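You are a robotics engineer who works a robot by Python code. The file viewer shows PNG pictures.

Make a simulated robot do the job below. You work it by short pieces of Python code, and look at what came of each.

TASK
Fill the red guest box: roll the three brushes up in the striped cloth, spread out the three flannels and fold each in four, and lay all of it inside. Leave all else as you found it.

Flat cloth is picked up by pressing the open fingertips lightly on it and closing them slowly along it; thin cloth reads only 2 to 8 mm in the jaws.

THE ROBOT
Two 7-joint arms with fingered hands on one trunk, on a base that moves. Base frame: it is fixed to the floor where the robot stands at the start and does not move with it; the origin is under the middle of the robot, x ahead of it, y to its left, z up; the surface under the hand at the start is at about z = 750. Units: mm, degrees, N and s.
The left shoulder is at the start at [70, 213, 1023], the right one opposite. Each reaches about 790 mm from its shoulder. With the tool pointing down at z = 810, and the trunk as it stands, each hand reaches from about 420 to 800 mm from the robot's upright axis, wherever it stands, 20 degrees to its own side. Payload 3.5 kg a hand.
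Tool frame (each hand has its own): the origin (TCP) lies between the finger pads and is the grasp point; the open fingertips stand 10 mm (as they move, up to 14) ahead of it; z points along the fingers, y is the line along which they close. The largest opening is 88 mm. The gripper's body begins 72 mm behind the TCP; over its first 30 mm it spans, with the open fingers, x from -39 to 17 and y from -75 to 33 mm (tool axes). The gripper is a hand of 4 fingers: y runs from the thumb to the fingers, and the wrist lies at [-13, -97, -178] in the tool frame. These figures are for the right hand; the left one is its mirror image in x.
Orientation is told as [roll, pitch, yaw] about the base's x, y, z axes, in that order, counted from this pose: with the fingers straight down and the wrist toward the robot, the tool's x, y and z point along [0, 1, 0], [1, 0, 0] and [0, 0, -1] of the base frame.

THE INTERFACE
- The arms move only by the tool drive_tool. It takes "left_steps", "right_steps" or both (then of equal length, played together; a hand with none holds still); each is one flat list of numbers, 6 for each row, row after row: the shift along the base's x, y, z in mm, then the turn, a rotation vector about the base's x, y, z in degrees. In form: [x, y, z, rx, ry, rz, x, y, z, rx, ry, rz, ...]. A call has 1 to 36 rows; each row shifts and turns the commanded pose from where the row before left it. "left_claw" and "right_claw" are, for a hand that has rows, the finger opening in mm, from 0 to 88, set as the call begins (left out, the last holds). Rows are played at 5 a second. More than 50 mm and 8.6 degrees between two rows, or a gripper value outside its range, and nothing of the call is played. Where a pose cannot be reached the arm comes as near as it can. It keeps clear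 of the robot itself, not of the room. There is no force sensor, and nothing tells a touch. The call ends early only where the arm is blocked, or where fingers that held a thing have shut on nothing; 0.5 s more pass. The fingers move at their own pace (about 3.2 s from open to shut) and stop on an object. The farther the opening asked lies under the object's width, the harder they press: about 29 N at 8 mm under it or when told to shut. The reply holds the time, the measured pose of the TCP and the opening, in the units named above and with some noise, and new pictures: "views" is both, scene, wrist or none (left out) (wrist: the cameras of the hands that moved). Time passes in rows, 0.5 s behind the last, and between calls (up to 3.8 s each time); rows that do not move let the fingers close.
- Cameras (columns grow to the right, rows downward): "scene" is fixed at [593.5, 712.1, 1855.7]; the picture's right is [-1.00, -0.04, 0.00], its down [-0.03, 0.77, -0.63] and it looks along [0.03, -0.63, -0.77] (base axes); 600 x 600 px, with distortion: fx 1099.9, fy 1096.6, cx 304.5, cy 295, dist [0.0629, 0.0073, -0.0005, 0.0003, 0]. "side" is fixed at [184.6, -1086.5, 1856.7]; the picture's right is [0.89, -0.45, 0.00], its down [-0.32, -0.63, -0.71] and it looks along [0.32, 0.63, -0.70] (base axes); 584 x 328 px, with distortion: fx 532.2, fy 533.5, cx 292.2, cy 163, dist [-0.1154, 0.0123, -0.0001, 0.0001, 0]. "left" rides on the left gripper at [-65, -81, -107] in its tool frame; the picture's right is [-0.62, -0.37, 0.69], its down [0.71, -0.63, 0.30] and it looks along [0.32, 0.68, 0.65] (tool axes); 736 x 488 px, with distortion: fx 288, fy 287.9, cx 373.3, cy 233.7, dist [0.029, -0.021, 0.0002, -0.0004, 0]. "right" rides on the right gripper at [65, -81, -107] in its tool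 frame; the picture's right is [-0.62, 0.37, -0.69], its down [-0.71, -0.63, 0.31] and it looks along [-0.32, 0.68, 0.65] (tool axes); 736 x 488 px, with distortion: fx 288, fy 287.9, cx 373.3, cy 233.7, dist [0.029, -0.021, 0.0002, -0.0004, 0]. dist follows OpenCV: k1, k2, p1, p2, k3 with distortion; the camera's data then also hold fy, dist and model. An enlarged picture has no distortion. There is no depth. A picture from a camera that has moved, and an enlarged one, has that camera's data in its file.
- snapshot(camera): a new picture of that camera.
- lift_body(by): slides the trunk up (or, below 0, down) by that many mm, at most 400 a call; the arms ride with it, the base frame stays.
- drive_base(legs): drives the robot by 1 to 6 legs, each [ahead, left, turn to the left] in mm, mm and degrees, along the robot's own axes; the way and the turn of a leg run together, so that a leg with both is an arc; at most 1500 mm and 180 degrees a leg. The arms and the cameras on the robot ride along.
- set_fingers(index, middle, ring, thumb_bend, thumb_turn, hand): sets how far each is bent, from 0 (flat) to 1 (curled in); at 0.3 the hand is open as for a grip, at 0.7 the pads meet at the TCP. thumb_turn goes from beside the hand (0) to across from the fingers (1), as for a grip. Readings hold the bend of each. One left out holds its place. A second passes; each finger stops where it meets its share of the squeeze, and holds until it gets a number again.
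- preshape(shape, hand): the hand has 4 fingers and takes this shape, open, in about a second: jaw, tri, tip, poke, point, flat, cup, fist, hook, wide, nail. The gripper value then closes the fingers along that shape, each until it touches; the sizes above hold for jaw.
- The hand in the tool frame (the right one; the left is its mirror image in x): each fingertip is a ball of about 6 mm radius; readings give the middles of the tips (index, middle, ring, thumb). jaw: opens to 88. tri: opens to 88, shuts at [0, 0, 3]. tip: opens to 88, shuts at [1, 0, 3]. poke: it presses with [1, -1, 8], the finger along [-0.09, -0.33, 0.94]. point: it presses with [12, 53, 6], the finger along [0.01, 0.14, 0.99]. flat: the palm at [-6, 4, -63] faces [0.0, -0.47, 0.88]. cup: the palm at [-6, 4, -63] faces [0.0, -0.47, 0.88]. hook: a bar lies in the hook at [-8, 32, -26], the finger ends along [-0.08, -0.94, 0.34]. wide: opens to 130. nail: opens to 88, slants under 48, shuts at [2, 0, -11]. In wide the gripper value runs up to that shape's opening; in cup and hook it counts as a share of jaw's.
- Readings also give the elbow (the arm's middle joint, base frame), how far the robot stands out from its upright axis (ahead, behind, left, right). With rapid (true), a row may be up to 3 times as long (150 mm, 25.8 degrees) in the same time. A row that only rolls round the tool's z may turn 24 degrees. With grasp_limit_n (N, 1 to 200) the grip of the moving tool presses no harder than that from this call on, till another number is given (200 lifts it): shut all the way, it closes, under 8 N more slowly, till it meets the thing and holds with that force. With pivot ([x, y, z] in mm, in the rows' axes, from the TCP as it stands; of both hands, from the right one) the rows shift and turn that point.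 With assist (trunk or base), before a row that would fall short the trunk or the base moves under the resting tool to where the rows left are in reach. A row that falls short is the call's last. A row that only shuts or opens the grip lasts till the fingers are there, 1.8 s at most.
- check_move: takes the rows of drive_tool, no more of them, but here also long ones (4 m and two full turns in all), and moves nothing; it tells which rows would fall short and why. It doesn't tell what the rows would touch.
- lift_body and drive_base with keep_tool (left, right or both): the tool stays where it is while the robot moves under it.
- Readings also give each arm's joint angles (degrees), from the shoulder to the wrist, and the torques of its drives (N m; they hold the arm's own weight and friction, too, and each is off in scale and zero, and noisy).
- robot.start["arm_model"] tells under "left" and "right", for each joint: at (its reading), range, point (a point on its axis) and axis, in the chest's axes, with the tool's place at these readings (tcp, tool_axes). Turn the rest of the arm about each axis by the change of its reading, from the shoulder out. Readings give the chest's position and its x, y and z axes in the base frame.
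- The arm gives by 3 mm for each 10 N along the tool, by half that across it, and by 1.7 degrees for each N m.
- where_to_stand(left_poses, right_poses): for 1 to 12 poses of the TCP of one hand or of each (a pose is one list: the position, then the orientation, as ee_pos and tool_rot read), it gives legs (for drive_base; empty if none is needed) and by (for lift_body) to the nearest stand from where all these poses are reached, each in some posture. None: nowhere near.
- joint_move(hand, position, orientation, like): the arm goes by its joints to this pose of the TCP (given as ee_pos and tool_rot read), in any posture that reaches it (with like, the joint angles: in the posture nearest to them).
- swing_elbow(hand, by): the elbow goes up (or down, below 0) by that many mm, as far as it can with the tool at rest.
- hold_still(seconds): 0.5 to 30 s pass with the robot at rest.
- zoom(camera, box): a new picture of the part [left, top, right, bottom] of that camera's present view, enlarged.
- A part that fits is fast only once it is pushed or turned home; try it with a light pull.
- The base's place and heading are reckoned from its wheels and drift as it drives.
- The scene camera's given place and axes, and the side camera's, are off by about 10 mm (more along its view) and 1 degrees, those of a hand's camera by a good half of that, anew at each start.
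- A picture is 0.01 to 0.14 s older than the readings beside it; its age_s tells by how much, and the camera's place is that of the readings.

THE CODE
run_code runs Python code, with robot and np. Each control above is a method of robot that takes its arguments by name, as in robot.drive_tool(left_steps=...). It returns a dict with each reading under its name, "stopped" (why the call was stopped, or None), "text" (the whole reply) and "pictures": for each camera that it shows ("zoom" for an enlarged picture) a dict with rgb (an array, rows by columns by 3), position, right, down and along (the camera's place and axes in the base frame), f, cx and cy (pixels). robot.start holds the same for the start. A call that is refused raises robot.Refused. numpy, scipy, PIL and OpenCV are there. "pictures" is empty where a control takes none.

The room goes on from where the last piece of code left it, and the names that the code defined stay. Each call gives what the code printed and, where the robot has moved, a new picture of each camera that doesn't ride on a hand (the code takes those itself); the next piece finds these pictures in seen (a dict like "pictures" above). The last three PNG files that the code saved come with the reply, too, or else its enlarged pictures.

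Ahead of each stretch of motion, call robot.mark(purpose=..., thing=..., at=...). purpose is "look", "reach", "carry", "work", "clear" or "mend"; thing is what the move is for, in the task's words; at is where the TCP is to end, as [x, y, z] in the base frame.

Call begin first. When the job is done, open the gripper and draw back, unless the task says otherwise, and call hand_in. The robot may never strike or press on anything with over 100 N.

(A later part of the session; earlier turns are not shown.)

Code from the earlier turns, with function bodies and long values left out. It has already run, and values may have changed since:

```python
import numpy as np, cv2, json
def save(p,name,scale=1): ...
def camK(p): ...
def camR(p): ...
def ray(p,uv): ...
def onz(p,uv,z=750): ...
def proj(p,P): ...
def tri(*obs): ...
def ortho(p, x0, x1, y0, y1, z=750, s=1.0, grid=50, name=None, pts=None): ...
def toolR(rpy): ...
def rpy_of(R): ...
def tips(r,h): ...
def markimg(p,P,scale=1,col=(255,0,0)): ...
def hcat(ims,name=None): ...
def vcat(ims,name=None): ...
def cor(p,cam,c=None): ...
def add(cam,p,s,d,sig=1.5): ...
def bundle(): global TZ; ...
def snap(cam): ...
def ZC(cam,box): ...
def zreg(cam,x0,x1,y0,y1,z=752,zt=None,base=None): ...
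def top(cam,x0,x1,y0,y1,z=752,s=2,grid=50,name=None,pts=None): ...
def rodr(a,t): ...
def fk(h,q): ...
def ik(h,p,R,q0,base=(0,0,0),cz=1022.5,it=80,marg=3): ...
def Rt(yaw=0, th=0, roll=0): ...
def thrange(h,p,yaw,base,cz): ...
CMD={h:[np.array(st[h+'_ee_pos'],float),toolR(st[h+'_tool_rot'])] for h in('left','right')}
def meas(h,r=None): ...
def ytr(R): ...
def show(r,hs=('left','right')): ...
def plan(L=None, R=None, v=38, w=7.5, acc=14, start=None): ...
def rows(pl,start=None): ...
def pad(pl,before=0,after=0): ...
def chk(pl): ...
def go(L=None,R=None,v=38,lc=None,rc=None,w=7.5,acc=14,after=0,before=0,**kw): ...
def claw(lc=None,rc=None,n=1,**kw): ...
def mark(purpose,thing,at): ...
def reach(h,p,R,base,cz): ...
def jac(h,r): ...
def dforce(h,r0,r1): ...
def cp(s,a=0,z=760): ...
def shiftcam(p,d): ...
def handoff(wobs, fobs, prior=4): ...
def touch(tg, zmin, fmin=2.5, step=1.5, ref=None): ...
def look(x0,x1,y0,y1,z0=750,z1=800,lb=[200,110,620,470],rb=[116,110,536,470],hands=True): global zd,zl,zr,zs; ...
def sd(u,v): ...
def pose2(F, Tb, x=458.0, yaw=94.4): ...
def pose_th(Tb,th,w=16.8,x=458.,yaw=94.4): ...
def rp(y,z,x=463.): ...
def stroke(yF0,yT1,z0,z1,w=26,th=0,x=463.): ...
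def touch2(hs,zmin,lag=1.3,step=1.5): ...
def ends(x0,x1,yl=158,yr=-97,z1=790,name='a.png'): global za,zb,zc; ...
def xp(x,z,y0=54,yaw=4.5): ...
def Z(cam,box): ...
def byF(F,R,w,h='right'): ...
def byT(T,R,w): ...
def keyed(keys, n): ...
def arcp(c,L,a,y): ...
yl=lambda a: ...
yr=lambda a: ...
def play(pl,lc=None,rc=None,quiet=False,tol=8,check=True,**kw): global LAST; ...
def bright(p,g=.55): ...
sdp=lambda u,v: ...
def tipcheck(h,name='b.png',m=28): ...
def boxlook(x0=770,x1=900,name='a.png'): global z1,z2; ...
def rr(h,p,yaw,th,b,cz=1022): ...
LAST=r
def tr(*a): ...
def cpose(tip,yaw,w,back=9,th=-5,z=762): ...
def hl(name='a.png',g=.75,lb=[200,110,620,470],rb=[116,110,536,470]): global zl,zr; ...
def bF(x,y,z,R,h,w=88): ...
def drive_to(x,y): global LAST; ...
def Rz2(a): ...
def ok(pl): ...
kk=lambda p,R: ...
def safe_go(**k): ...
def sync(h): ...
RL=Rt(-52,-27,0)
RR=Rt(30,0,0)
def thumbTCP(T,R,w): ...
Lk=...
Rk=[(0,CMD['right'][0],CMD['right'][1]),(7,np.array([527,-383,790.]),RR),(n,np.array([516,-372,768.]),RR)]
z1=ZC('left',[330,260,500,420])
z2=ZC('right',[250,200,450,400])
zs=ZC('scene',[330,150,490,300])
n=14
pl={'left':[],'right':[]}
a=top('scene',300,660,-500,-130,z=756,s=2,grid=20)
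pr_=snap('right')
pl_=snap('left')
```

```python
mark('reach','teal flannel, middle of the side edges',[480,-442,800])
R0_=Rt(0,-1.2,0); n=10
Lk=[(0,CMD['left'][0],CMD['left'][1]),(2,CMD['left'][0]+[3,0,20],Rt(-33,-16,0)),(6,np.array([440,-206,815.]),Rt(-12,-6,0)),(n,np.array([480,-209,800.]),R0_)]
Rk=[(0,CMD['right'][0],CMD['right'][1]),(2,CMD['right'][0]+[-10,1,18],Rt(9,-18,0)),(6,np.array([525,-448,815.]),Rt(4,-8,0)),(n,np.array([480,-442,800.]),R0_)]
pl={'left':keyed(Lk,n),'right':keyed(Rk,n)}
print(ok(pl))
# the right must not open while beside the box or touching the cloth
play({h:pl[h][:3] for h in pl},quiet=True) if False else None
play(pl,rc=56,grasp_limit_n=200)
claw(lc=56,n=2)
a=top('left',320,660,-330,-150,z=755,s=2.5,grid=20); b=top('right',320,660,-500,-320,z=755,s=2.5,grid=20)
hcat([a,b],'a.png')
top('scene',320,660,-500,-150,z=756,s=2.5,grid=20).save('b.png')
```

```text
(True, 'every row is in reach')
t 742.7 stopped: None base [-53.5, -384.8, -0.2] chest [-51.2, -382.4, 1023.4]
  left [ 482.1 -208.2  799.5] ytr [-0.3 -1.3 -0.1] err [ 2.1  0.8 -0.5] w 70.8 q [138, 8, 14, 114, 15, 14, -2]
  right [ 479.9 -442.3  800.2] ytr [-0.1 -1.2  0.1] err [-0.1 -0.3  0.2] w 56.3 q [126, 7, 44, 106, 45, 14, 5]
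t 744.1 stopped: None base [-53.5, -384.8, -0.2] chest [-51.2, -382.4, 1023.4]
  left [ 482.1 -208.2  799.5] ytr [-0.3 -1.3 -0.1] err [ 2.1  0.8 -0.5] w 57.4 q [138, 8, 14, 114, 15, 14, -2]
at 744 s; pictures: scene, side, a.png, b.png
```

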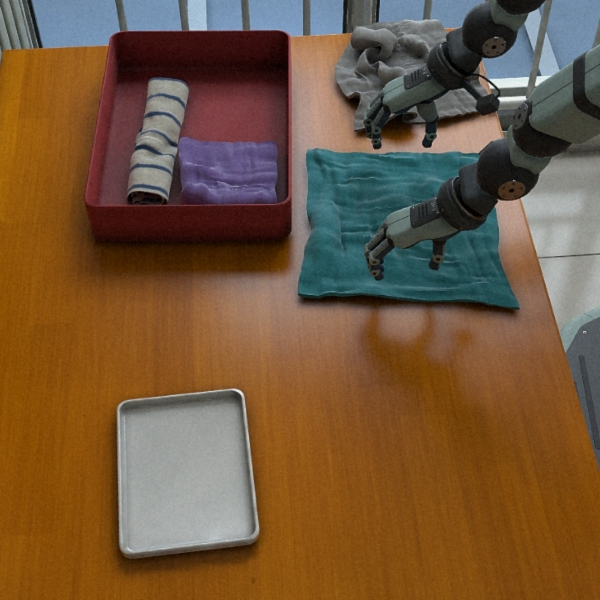

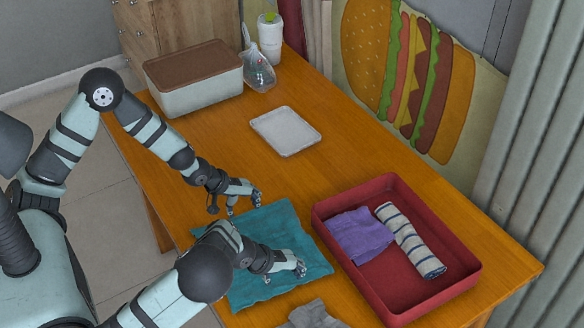

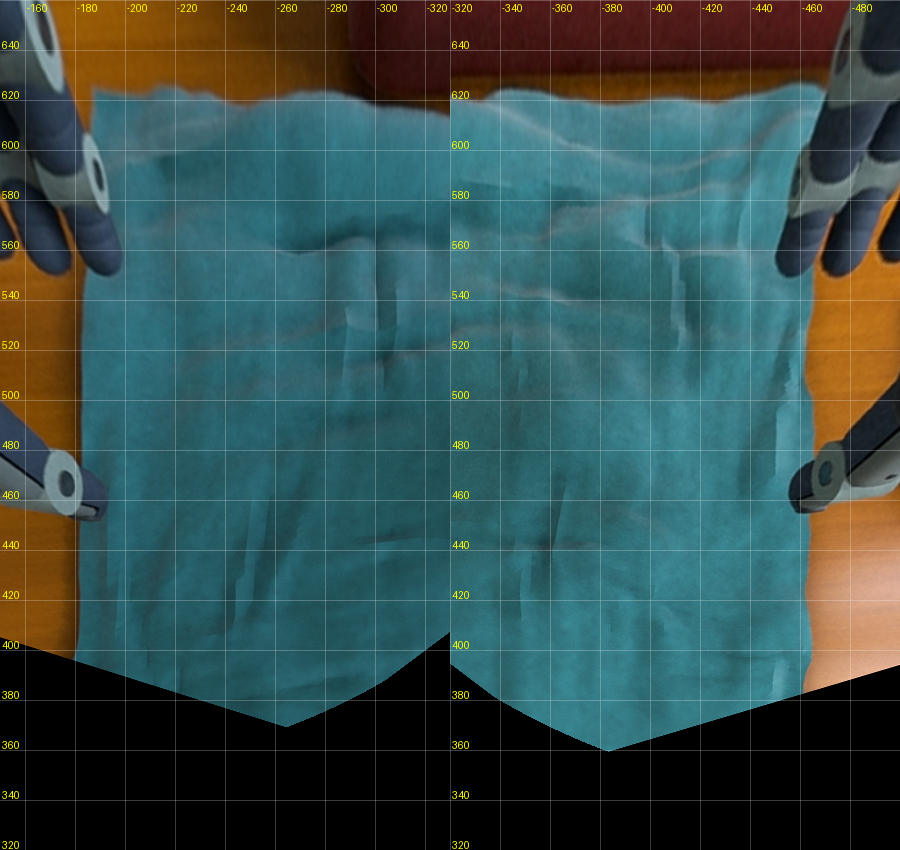

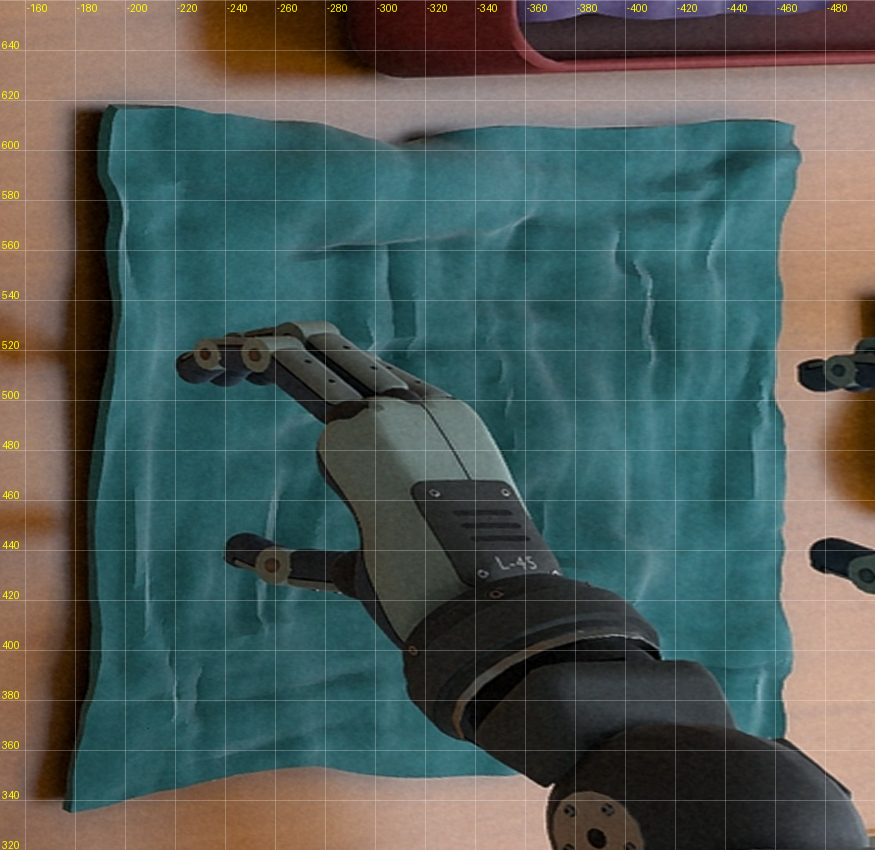

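```python
mark('reach','teal flannel, middle of the side edges',[473,-443,762])
go(L=[(np.array([470,-204,765.]),R0_)],R=[(np.array([473,-443,766.]),R0_)],v=14,acc=6)
r=touch2(['left','right'],759,lag=1.0)
print(tips(LAST,'left'),tips(LAST,'right'))
mark('work','teal flannel, first fold',[473,-443,900])
claw(lc=0,rc=0,n=12,grasp_limit_n=10)
print(LAST['left_fingertips'],LAST['right_fingertips'])
hl()
```

```text
t 745.4 stopped: None base [-53.5, -384.8, -0.2] chest [-51.2, -382.3, 1023.4]
  left [ 471.6 -203.9  764.1] ytr [-0.3 -1.3 -0.1] err [ 1.6  0.1 -0.9] w 57.4 q [133, 9, 13, 116, 14, 20, -3]
  right [ 472.7 -442.9  766.1] ytr [-0.1 -1.2  0.1] err [-0.3  0.1  0.1] w 56.3 q [122, 5, 42, 107, 44, 19, 6]
{'left': (765.0, -0.9), 'right': (766.0, 0.1)}
{'left': (763.5, -1.2), 'right': (764.5, 0.0)}
{'left': (762.0, -0.2), 'right': (763.0, 0.4)}
{'left': (760.5, 0.3), 'right': (761.5, 1.5)}
{'left': (759.0, 1.5), 'right': (761.5, 1.6)}
[[ 506.01690703 -209.6842907   758.62867088]
 [ 505.99862278 -194.98436491  758.40097011]
 [ 506.32005127 -180.58133455  760.98155143]
 [ 436.88456131 -203.12380655  756.26883552]] [[ 506.7740029  -437.59320129  759.924246  ]
 [ 506.66201498 -452.79422534  760.49549608]
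 [ 505.59571941 -466.49978952  763.64994122]
 [ 437.8662709  -442.89511308  759.57182214]]
t 753.2 stopped: None base [-53.5, -384.8, -0.2] chest [-52.5, -382.7, 1023.4]
  left [ 471.3 -204.   761.3] ytr [-0.3 -1.2 -0.1] err [1.3 0.  2.3] w 0.0 q [132, 9, 13, 115, 14, 20, -3]
  right [ 472.5 -442.9  763.7] ytr [-0.1 -1.2  0.1] err [-0.5  0.1  2.2] w 0.0 q [122, 5, 42, 106, 44, 19, 6]
[[-6.1, 3.4, 3.9], [9.4, 3.8, 4.1], [23.6, -0.2, 1.5], [0.2, -12.9, 2.9]] [[7.2, 2.0, 3.0], [-9.6, 2.5, 4.4], [-23.8, -1.5, 0.5], [1.0, -12.0, 2.9]]
at 753 s; pictures: scene, side, a.png
```

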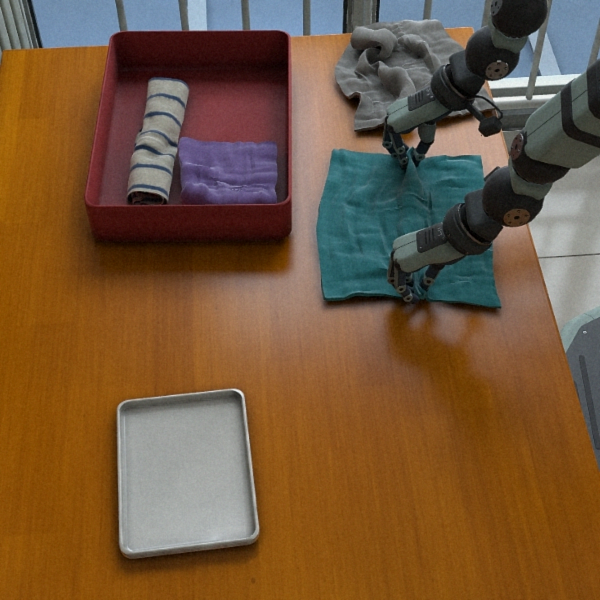

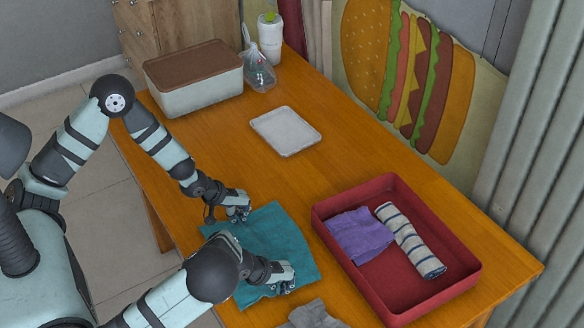

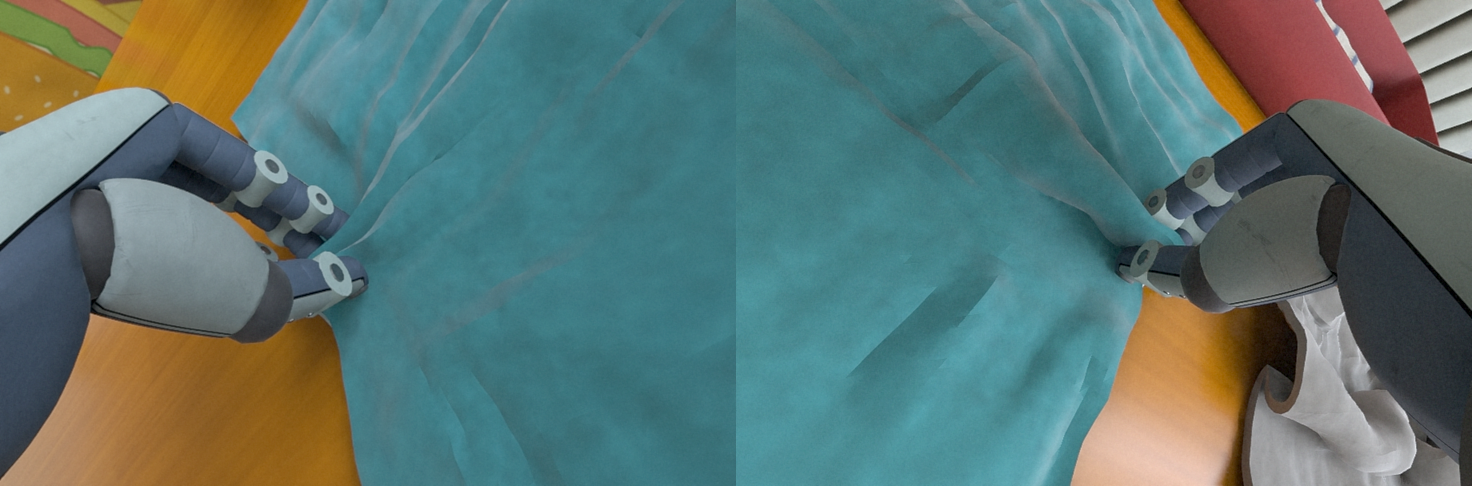

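```python
go(L=[(np.array([462,-203.5,830.]),R0_),(np.array([420,-202.5,897.]),R0_)],R=[(np.array([464,-443.5,831.]),R0_),(np.array([422,-444,897.]),R0_)],v=20,acc=7,after=3,grasp_limit_n=12)
print(LAST['left_fingertips'],LAST['right_fingertips'])
zs=ZC('scene',[390,130,530,290]); save(bright(zs,0.6),'b.png',1.5)
zd=ZC('side',[190,210,290,320]); save(bright(zd,0.7),'c.png',1.8)
pr_=snap('right'); pl_=snap('left')
hcat([bright(pl_,0.75),bright(pr_,0.75)],'a.png')
```

```text
t 756.1 stopped: None base [-53.5, -384.8, -0.2] chest [-52.0, -382.4, 1022.1]
  left [ 422.1 -202.8  896.3] ytr [-0.3 -1.3 -0.2] err [ 2.1 -0.3 -0.7] w 0.0 q [162, 11, 14, 128, 18, 4, 0]
  right [ 421.7 -444.   897.6] ytr [-0.3 -1.1  0.3] err [-0.3  0.   0.6] w 0.0 q [144, 12, 52, 120, 52, 3, 12]
[[-4.5, 3.0, 3.9], [9.4, 3.8, 4.1], [22.8, -0.9, -0.7], [0.2, -12.9, 2.9]] [[1.7, 3.6, 3.5], [-8.5, 3.2, 4.2], [-23.8, -1.5, 0.5], [-1.7, -11.6, 2.9]]
at 758 s; pictures: scene, side, b.png, c.png, a.png
```

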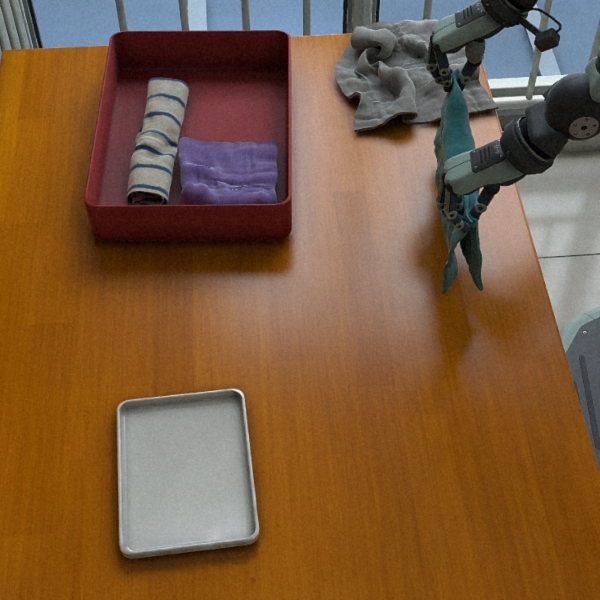

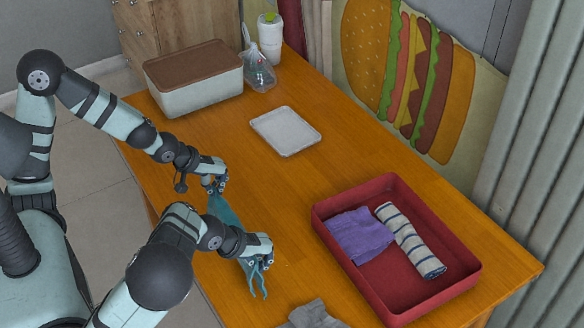

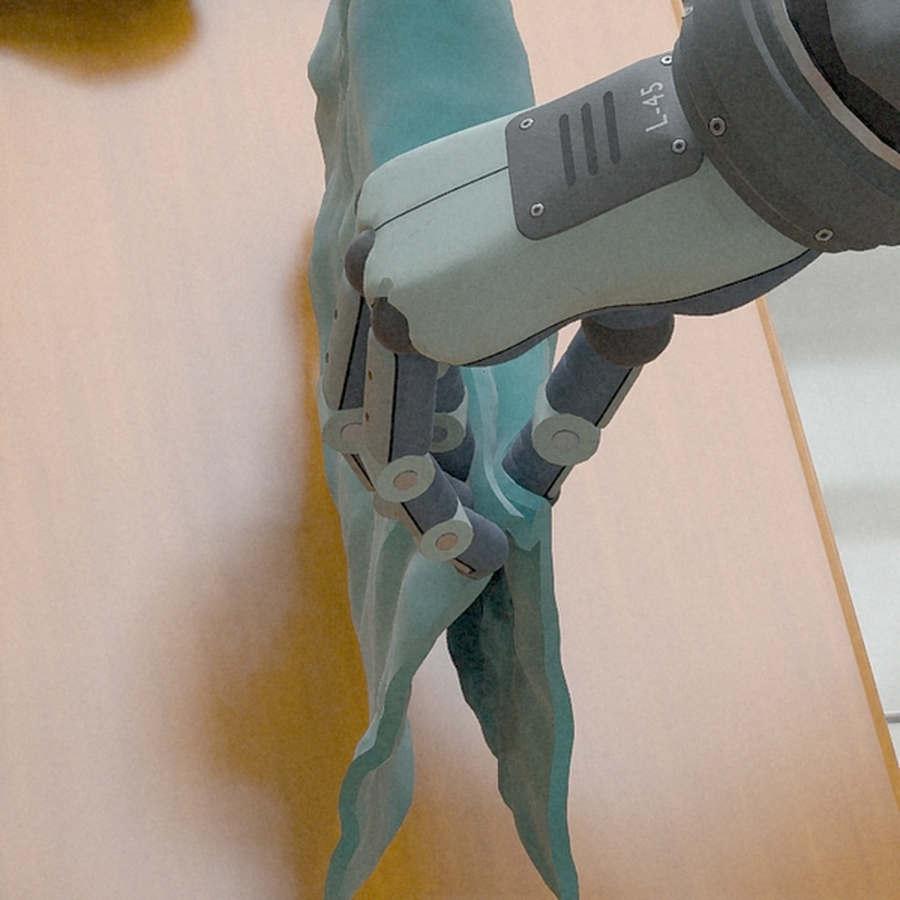

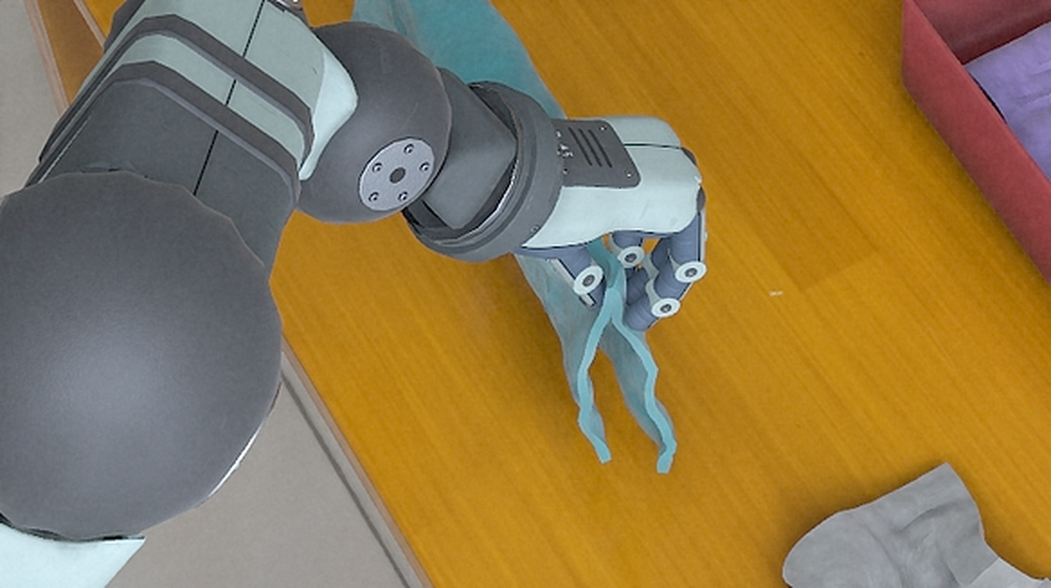

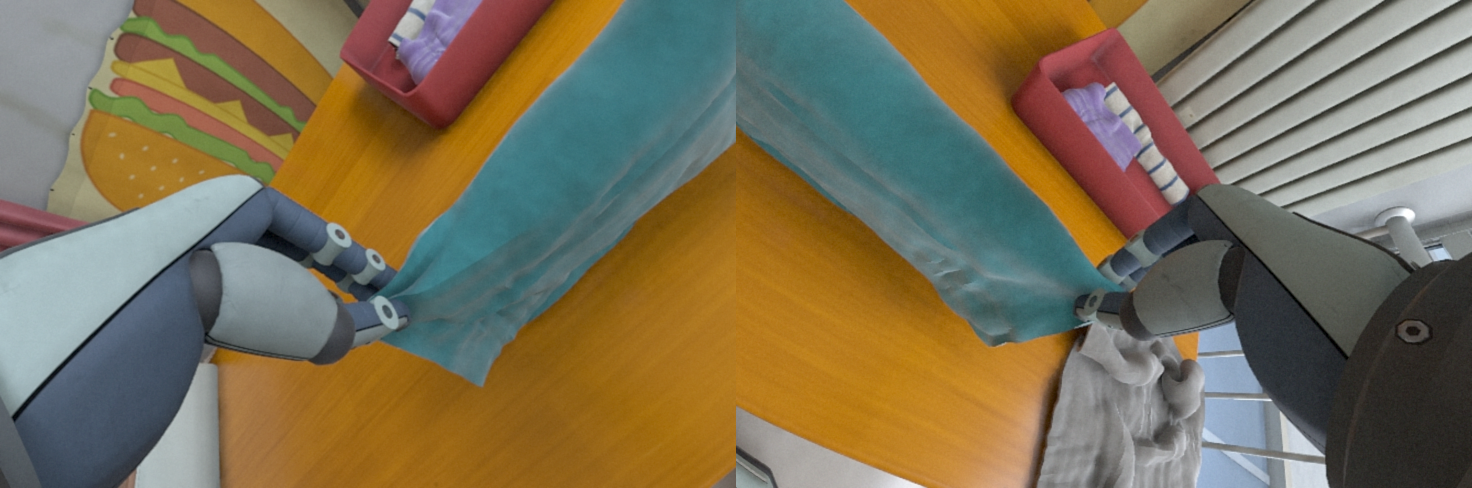

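```python
def ony(p,uv,y):
    a=onz(p,uv,750); o=np.array(p['position'],float); d=a-o
    return o+d*(y-o[1])/d[1]
ps=snap('scene')
print('right near',ony(zd,(603/1.8,461/1.8),-463),'far',ony(zd,(664/1.8,472/1.8),-463))
zs=ZC('scene',[420,240,500,320]); save(bright(zs,0.6),'b.png',1)
print('left far',ony(ps,(445,293),-183),'near',ony(ps,(481,290),-183))
print(tr((ps,(481,290)),(pl_,(482,386))), tr((zd,(603/1.8,461/1.8)),(pr_,(992-736,346))))
```

```text
right near [ 398.22197673 -463.          790.73837642] far [ 426.05032935 -463.          760.7199702 ]
left far [ 431.11377692 -183.          776.90240452] near [ 386.69605797 -183.          783.91501077]
(array([ 387.3, -176.2,  791.6]), [0.9, 0.9]) (array([ 403.3, -453.8,  775.9]), [2.1, 2.1])
at 758 s; pictures: b.png
```

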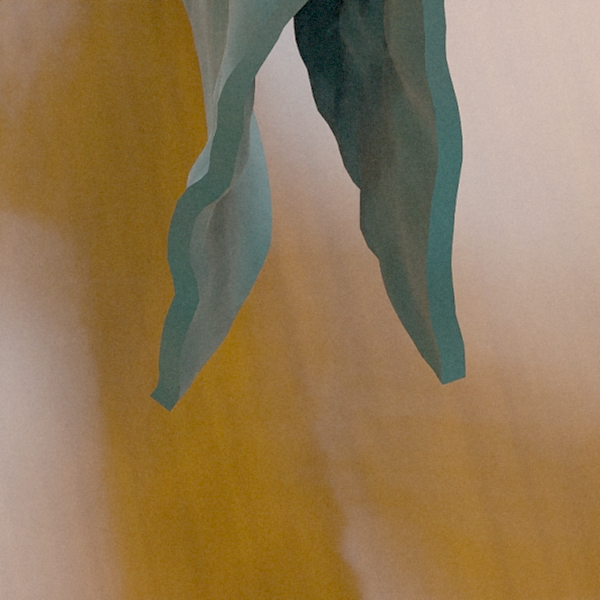

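```python
mark('work','teal flannel, first fold',[558,-444,772])
n=13
prof=[(3,442,879,1),(6,480,843,4),(10,535,792,8),(13,558,772,10)]
Lk=[(0,CMD['left'][0],CMD['left'][1])]+[(k,np.array([x-2,-202.5,z-0.5]),Rt(0,t,0)) for k,x,z,t in prof]
Rk=[(0,CMD['right'][0],CMD['right'][1])]+[(k,np.array([x,-444,z]),Rt(0,t,0)) for k,x,z,t in prof]
pl={'left':keyed(Lk,n),'right':keyed(Rk,n)}
print(ok(pl)); play(pl)
zs=ZC('scene',[300,120,520,320]); save(bright(zs,0.6),'b.png',1.5)
zd=ZC('side',[190,190,340,320]); save(bright(zd,0.7),'c.png',1.8)
pr_=snap('right'); pl_=snap('left')
hcat([bright(pl_,0.75),bright(pr_,0.75)],'a.png')
```

```text
(True, 'every row is in reach')
t 761.5 stopped: None base [-53.5, -384.8, -0.2] chest [-50.7, -382.4, 1023.4]
  left [ 558.  -202.4  770.9] ytr [-0.1  9.8 -0.2] err [ 2.   0.1 -0.6] w 0.0 q [124, 5, 13, 83, 13, -13, -7]
  right [ 558.2 -443.8  772.5] ytr [ 0.1  9.6 -0.2] err [0.2 0.2 0.5] w 0.0 q [115, 1, 40, 73, 40, -10, -12]
at 762 s; pictures: scene, side, b.png, c.png, a.png
```

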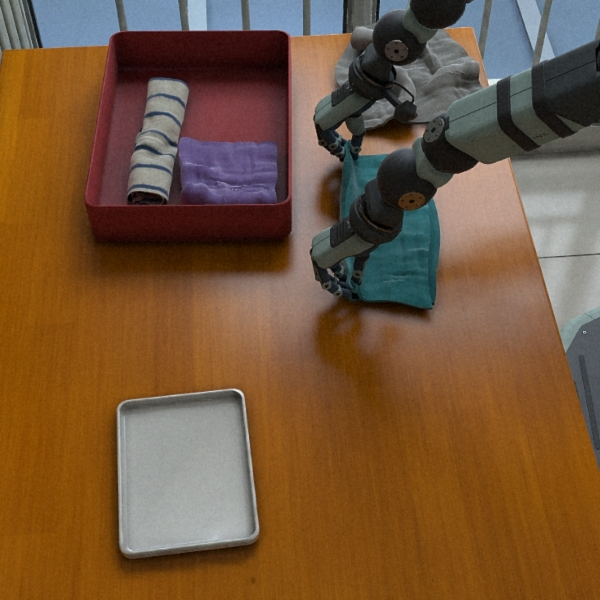

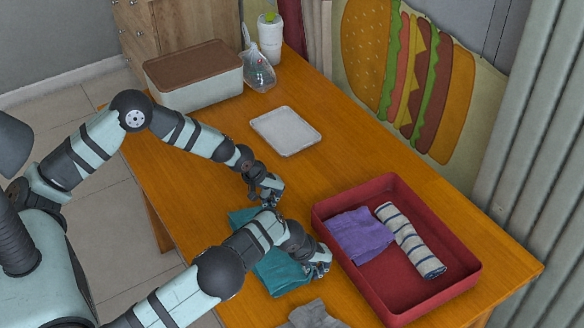

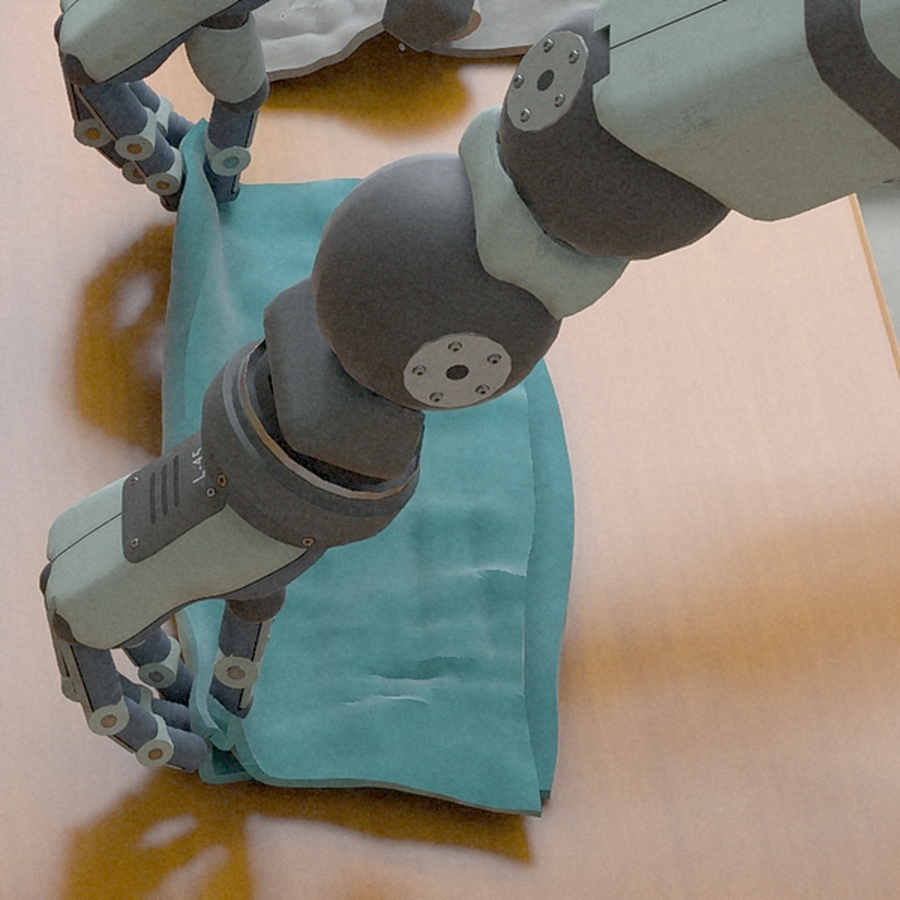

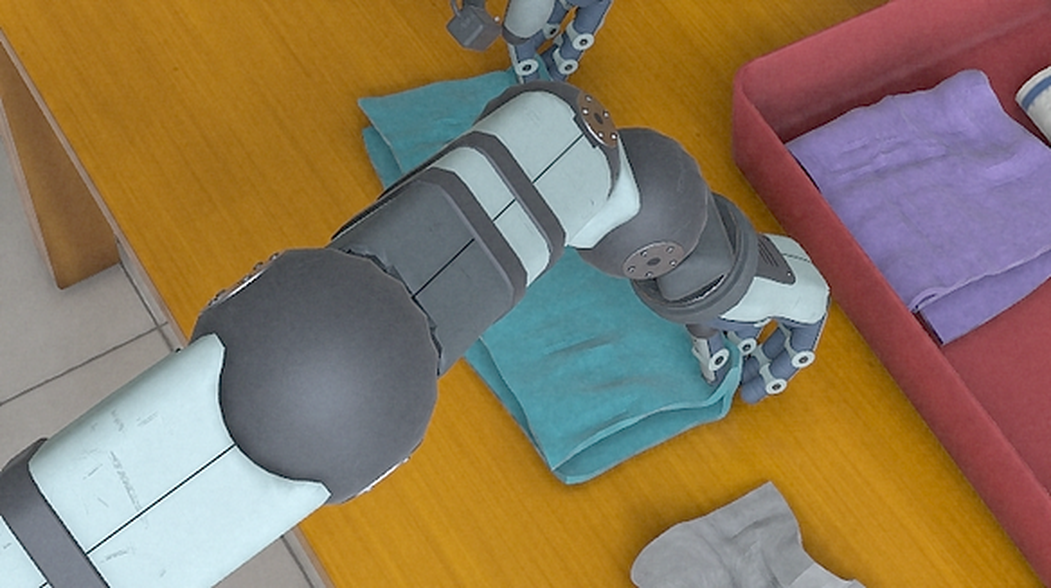

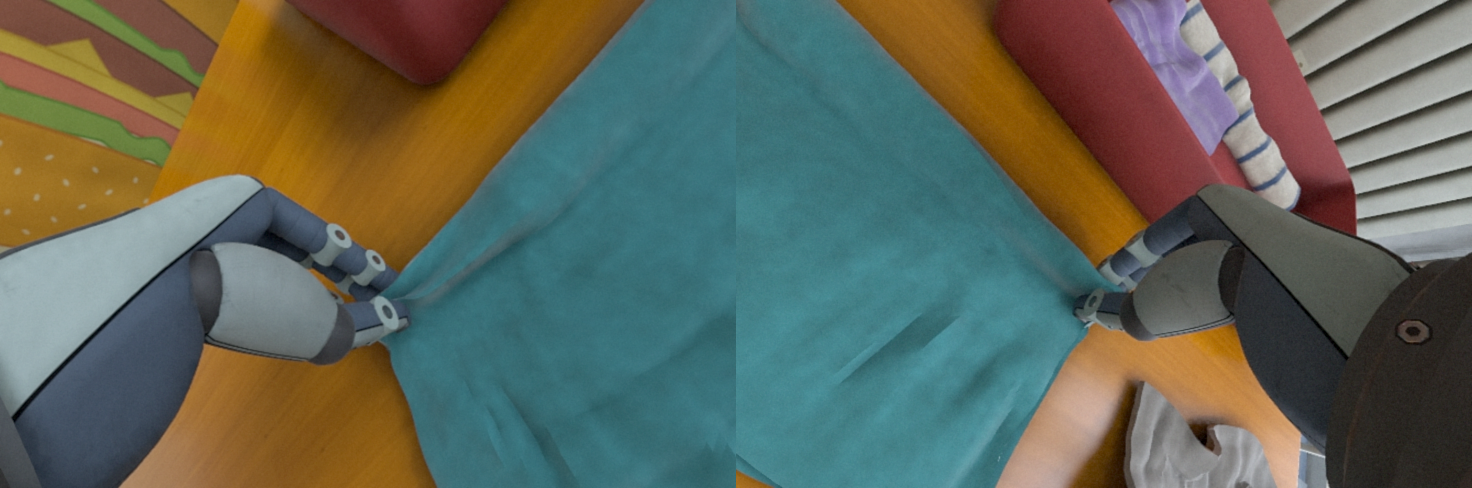

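```python
mark('clear','teal flannel',[556,-444,800])
n=7
Lk=[(0,CMD['left'][0],CMD['left'][1]),(3,np.array([561,-202.5,773.]),Rt(0,7,0)),(n,np.array([558,-202.5,803.]),Rt(0,2,0))]
Rk=[(0,CMD['right'][0],CMD['right'][1]),(3,np.array([563,-444,774.]),Rt(0,7,0)),(n,np.array([560,-444,803.]),Rt(0,2,0))]
play({'left':keyed(Lk,n),'right':keyed(Rk,n)},lc=42,rc=42,grasp_limit_n=200)
mark('reach','teal flannel, middle for the second fold',[542,-345,825])
n=14
Lk=[(0,CMD['left'][0],CMD['left'][1]),(7,np.array([505,-235,830.]),Rt(-45,0,0)),(n,np.array([460,-300,820.]),Rt(-90,-1.2,0))]
Rk=[(0,CMD['right'][0],CMD['right'][1]),(7,np.array([543,-415,832.]),Rt(45,0,0)),(n,np.array([542,-345,820.]),Rt(90,-1.2,0))]
pl={'left':keyed(Lk,n),'right':keyed(Rk,n)}
print(ok(pl))
top('scene',380,640,-500,-150,z=760,s=2.5,grid=20).save('b.png')
top('side',380,640,-500,-150,z=760,s=2.5,grid=20).save('a.png')
```

```text
t 763.4 stopped: None base [-53.5, -384.8, -0.2] chest [-50.9, -382.4, 1023.4]
  left [ 559.7 -202.1  802.7] ytr [-0.2  2.  -0. ] err [ 1.7  0.4 -0.3] w 42.6 q [130, 6, 13, 91, 13, -3, -6]
  right [ 559.6 -444.1  803.6] ytr [0.2 2.  0. ] err [-0.4 -0.1  0.6] w 41.2 q [120, 3, 41, 82, 40, -1, -9]
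(True, 'every row is in reach')
at 763 s; pictures: scene, side, b.png, a.png
```

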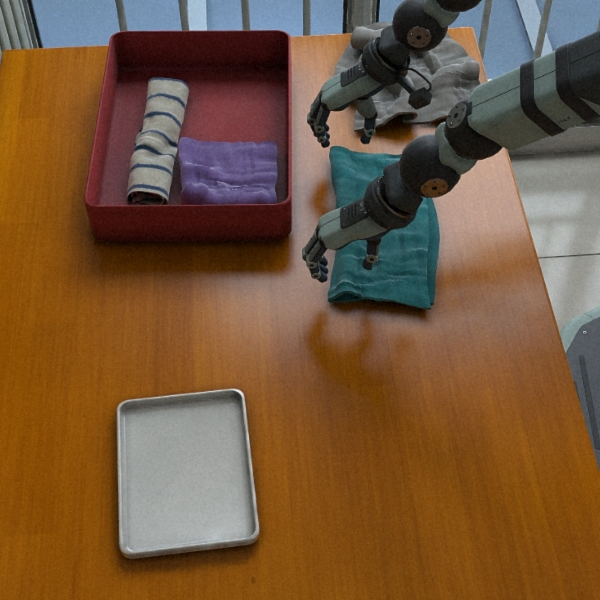

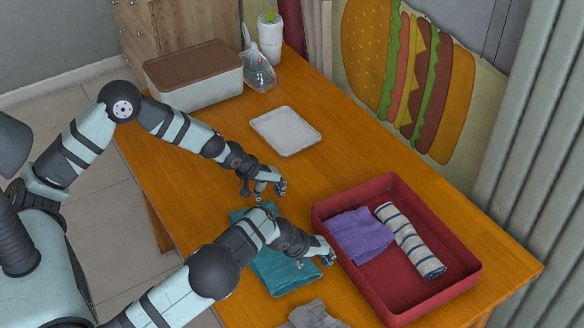

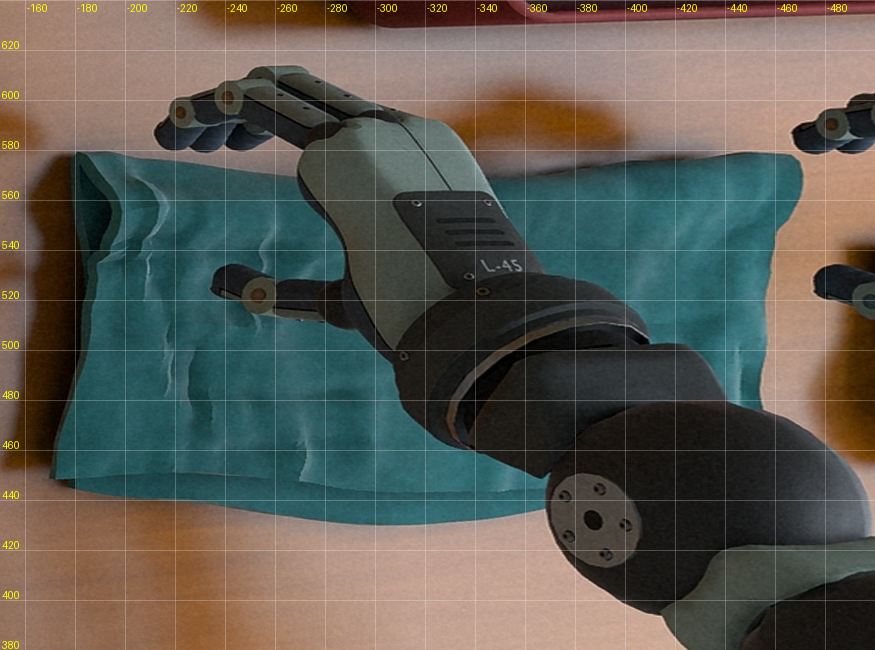

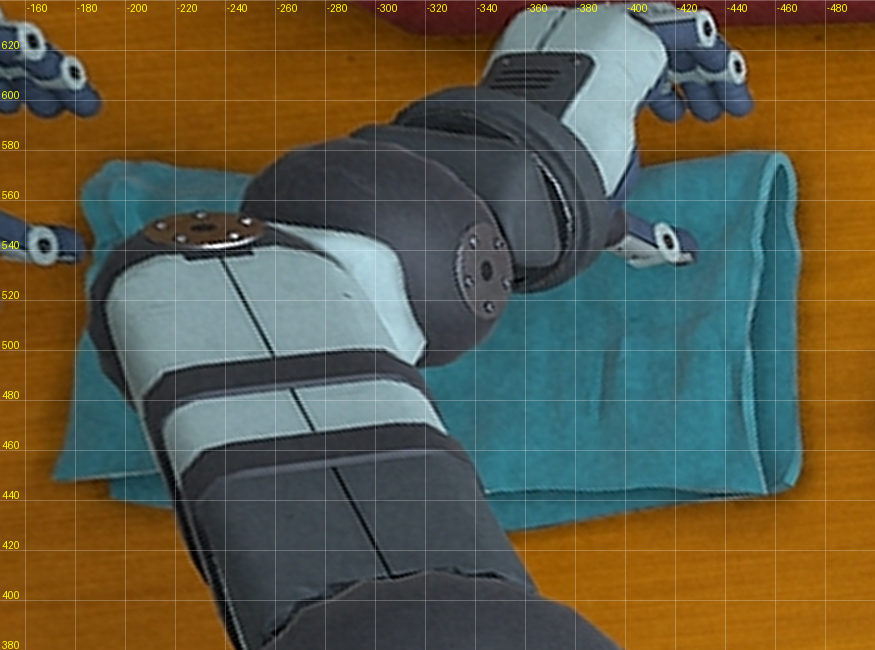

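```python
mark('reach','teal flannel, middle for the second fold',[543,-326,764])
RLf=Rt(-90,-1.2,0); RRf=Rt(90,-1.2,0)
n=17
Lk=[(0,CMD['left'][0],CMD['left'][1]),(7,np.array([505,-232,828.]),Rt(-45,0,0)),(14,np.array([466,-312,812.]),RLf),(n,np.array([466,-326,790.]),RLf)]
Rk=[(0,CMD['right'][0],CMD['right'][1]),(7,np.array([545,-418,830.]),Rt(45,0,0)),(14,np.array([543,-340,812.]),RRf),(n,np.array([543,-326,790.]),RRf)]
pl={'left':keyed(Lk,n),'right':keyed(Rk,n)}
print(ok(pl)); play(pl,lc=70,rc=70,grasp_limit_n=200)
print(tips(LAST,'left'),tips(LAST,'right'))
top('scene',380,640,-500,-150,z=760,s=2.5,grid=20).save('b.png')
a=top('left',400,620,-500,-150,z=761,s=2,grid=20); b=top('right',400,620,-500,-150,z=761,s=2,grid=20)
hcat([a,b],'a.png')
```

```text
(True, 'every row is in reach')
t 767.8 stopped: None base [-53.5, -384.8, -0.2] chest [-50.6, -382.2, 1022.4]
  left [ 468.2 -325.9  789.3] ytr [-89.8  -1.3  -0.3] err [ 2.2  0.1 -0.7] w 69.0 q [122, 8, 13, 85, -29, -35, -72]
  right [ 543.7 -325.6  791.2] ytr [89.9 -1.1 -0.1] err [0.7 0.4 1.2] w 71.6 q [103, -4, 36, 45, -5, -52, -75]
[[ 462.4268438  -366.57504132  787.35277615]
 [ 476.82662696 -367.74433515  786.50483936]
 [ 491.33593025 -366.84116224  788.81013693]
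 [ 468.63998007 -283.35915258  786.13097523]] [[ 538.77848809 -284.22968021  788.38479826]
 [ 553.77844829 -284.45248665  788.20717103]
 [ 566.67306498 -284.33689262  791.43292651]
 [ 543.53150949 -367.44213137  787.79593577]]
at 768 s; pictures: scene, side, b.png, a.png
```

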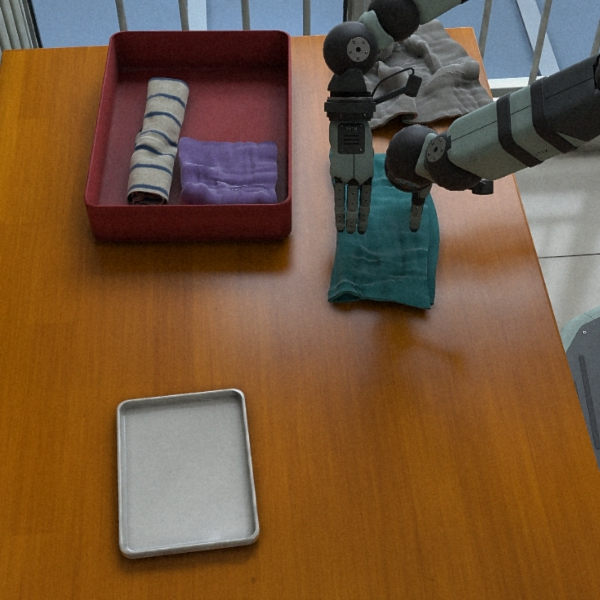

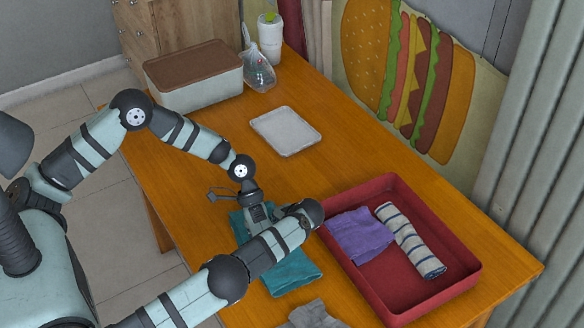

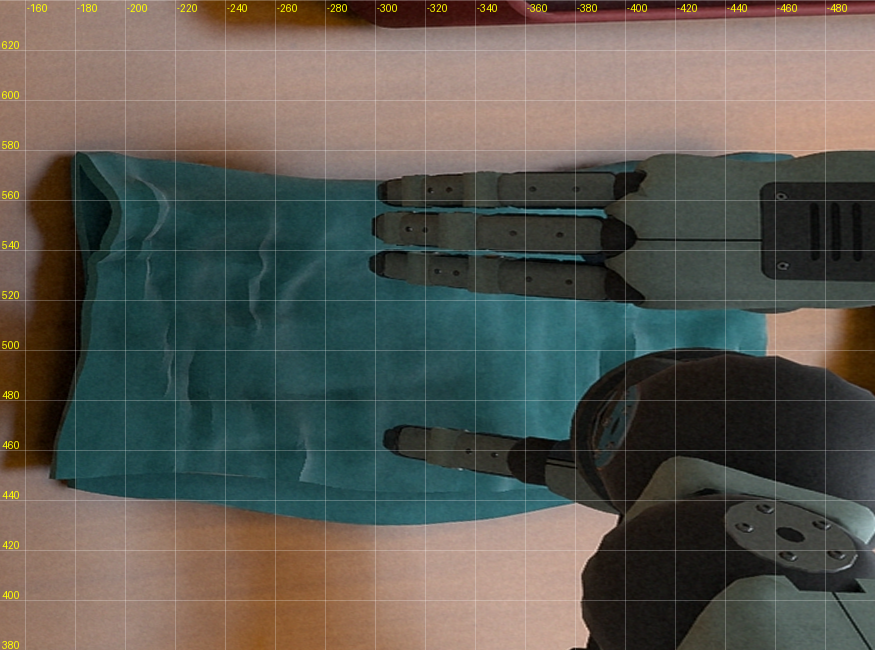

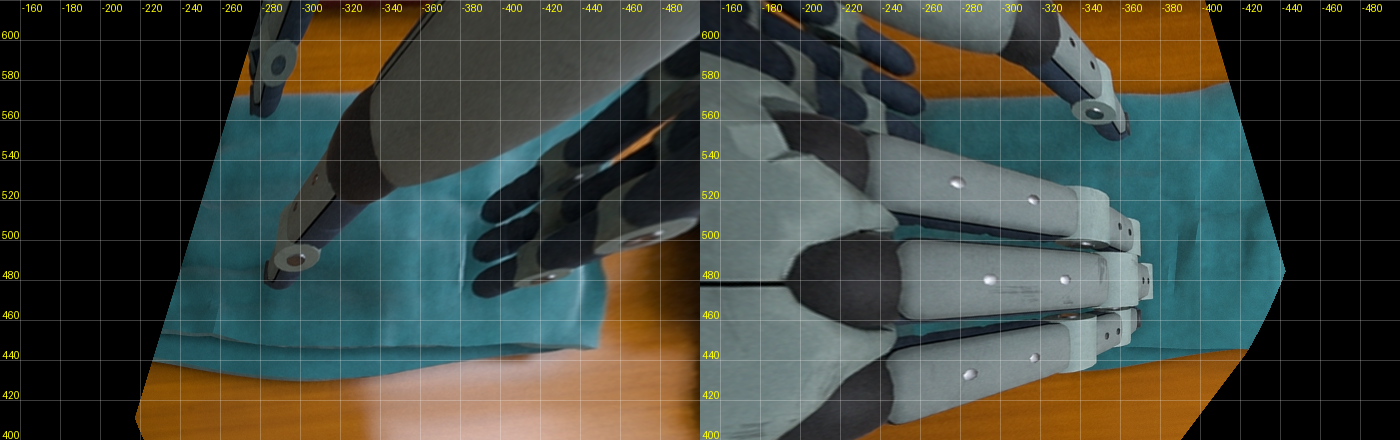

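```python
go(L=[(np.array([467,-323,769.]),RLf)],R=[(np.array([543,-324,769.]),RRf)],v=10,acc=5)
r=touch2(['left','right'],761,lag=1.6)
print(tips(LAST,'left'),tips(LAST,'right'))
mark('work','teal flannel, second fold',[543,-324,955])
claw(lc=0,rc=0,n=14,grasp_limit_n=12)
print(LAST['left_fingertips'],LAST['right_fingertips'])
zs=ZC('scene',[310,130,470,320]); save(bright(zs,0.6),'b.png',1.5)
hl()
```

```text
t 769.2 stopped: None base [-53.5, -384.8, -0.2] chest [-50.6, -382.1, 1022.4]
  left [ 469.5 -322.8  768.3] ytr [-89.8  -1.3  -0.3] err [ 2.5  0.2 -0.7] w 69.0 q [120, 8, 12, 84, -29, -33, -73]
  right [ 542.8 -323.3  769.5] ytr [90. -1.  0.] err [-0.2  0.7  0.5] w 71.6 q [100, -5, 35, 44, -6, -51, -76]
{'left': (769.0, -0.7), 'right': (769.0, 0.5)}
{'left': (767.5, -0.1), 'right': (767.5, 1.1)}
{'left': (766.0, -0.1), 'right': (766.0, 0.7)}
{'left': (764.5, -0.2), 'right': (764.5, 1.4)}
{'left': (763.0, 0.2), 'right': (763.0, 2.2)}
{'left': (761.5, 1.3), 'right': (763.0, 2.2)}
[[ 463.83217821 -363.46611285  761.13540004]
 [ 477.92694013 -364.06552191  759.00036024]
 [ 492.03837111 -363.94024322  762.35025888]
 [ 469.04661959 -281.25992843  759.65120219]] [[ 536.73939183 -281.65867842  762.60071539]
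 [ 551.94048726 -281.52610762  762.25557381]
 [ 565.32827599 -281.56464097  765.80178702]
 [ 543.18210561 -364.44405897  761.67756469]]
t 779.7 stopped: None base [-53.5, -384.8, -0.2] chest [-52.0, -382.7, 1022.4]
  left [ 469.6 -324.7  764.1] ytr [-90.   -1.5   0.2] err [ 2.6 -1.7  2.6] w 0.0 q [119, 7, 12, 83, -29, -33, -74]
  right [ 541.5 -322.7  765.6] ytr [90.1 -1.1 -0.1] err [-1.5  1.3  2.6] w 0.6 q [99, -5, 35, 43, -6, -51, -76]
[[-7.2, -1.1, 3.1], [5.9, 0.5, 3.6], [23.1, 0.1, -0.1], [-1.3, -19.0, 2.7]] [[2.1, 1.7, 3.3], [-10.4, 2.8, 3.7], [-22.9, -0.7, -0.4], [0.3, -16.2, 2.5]]
at 781 s; pictures: scene, side, b.png, a.png
```

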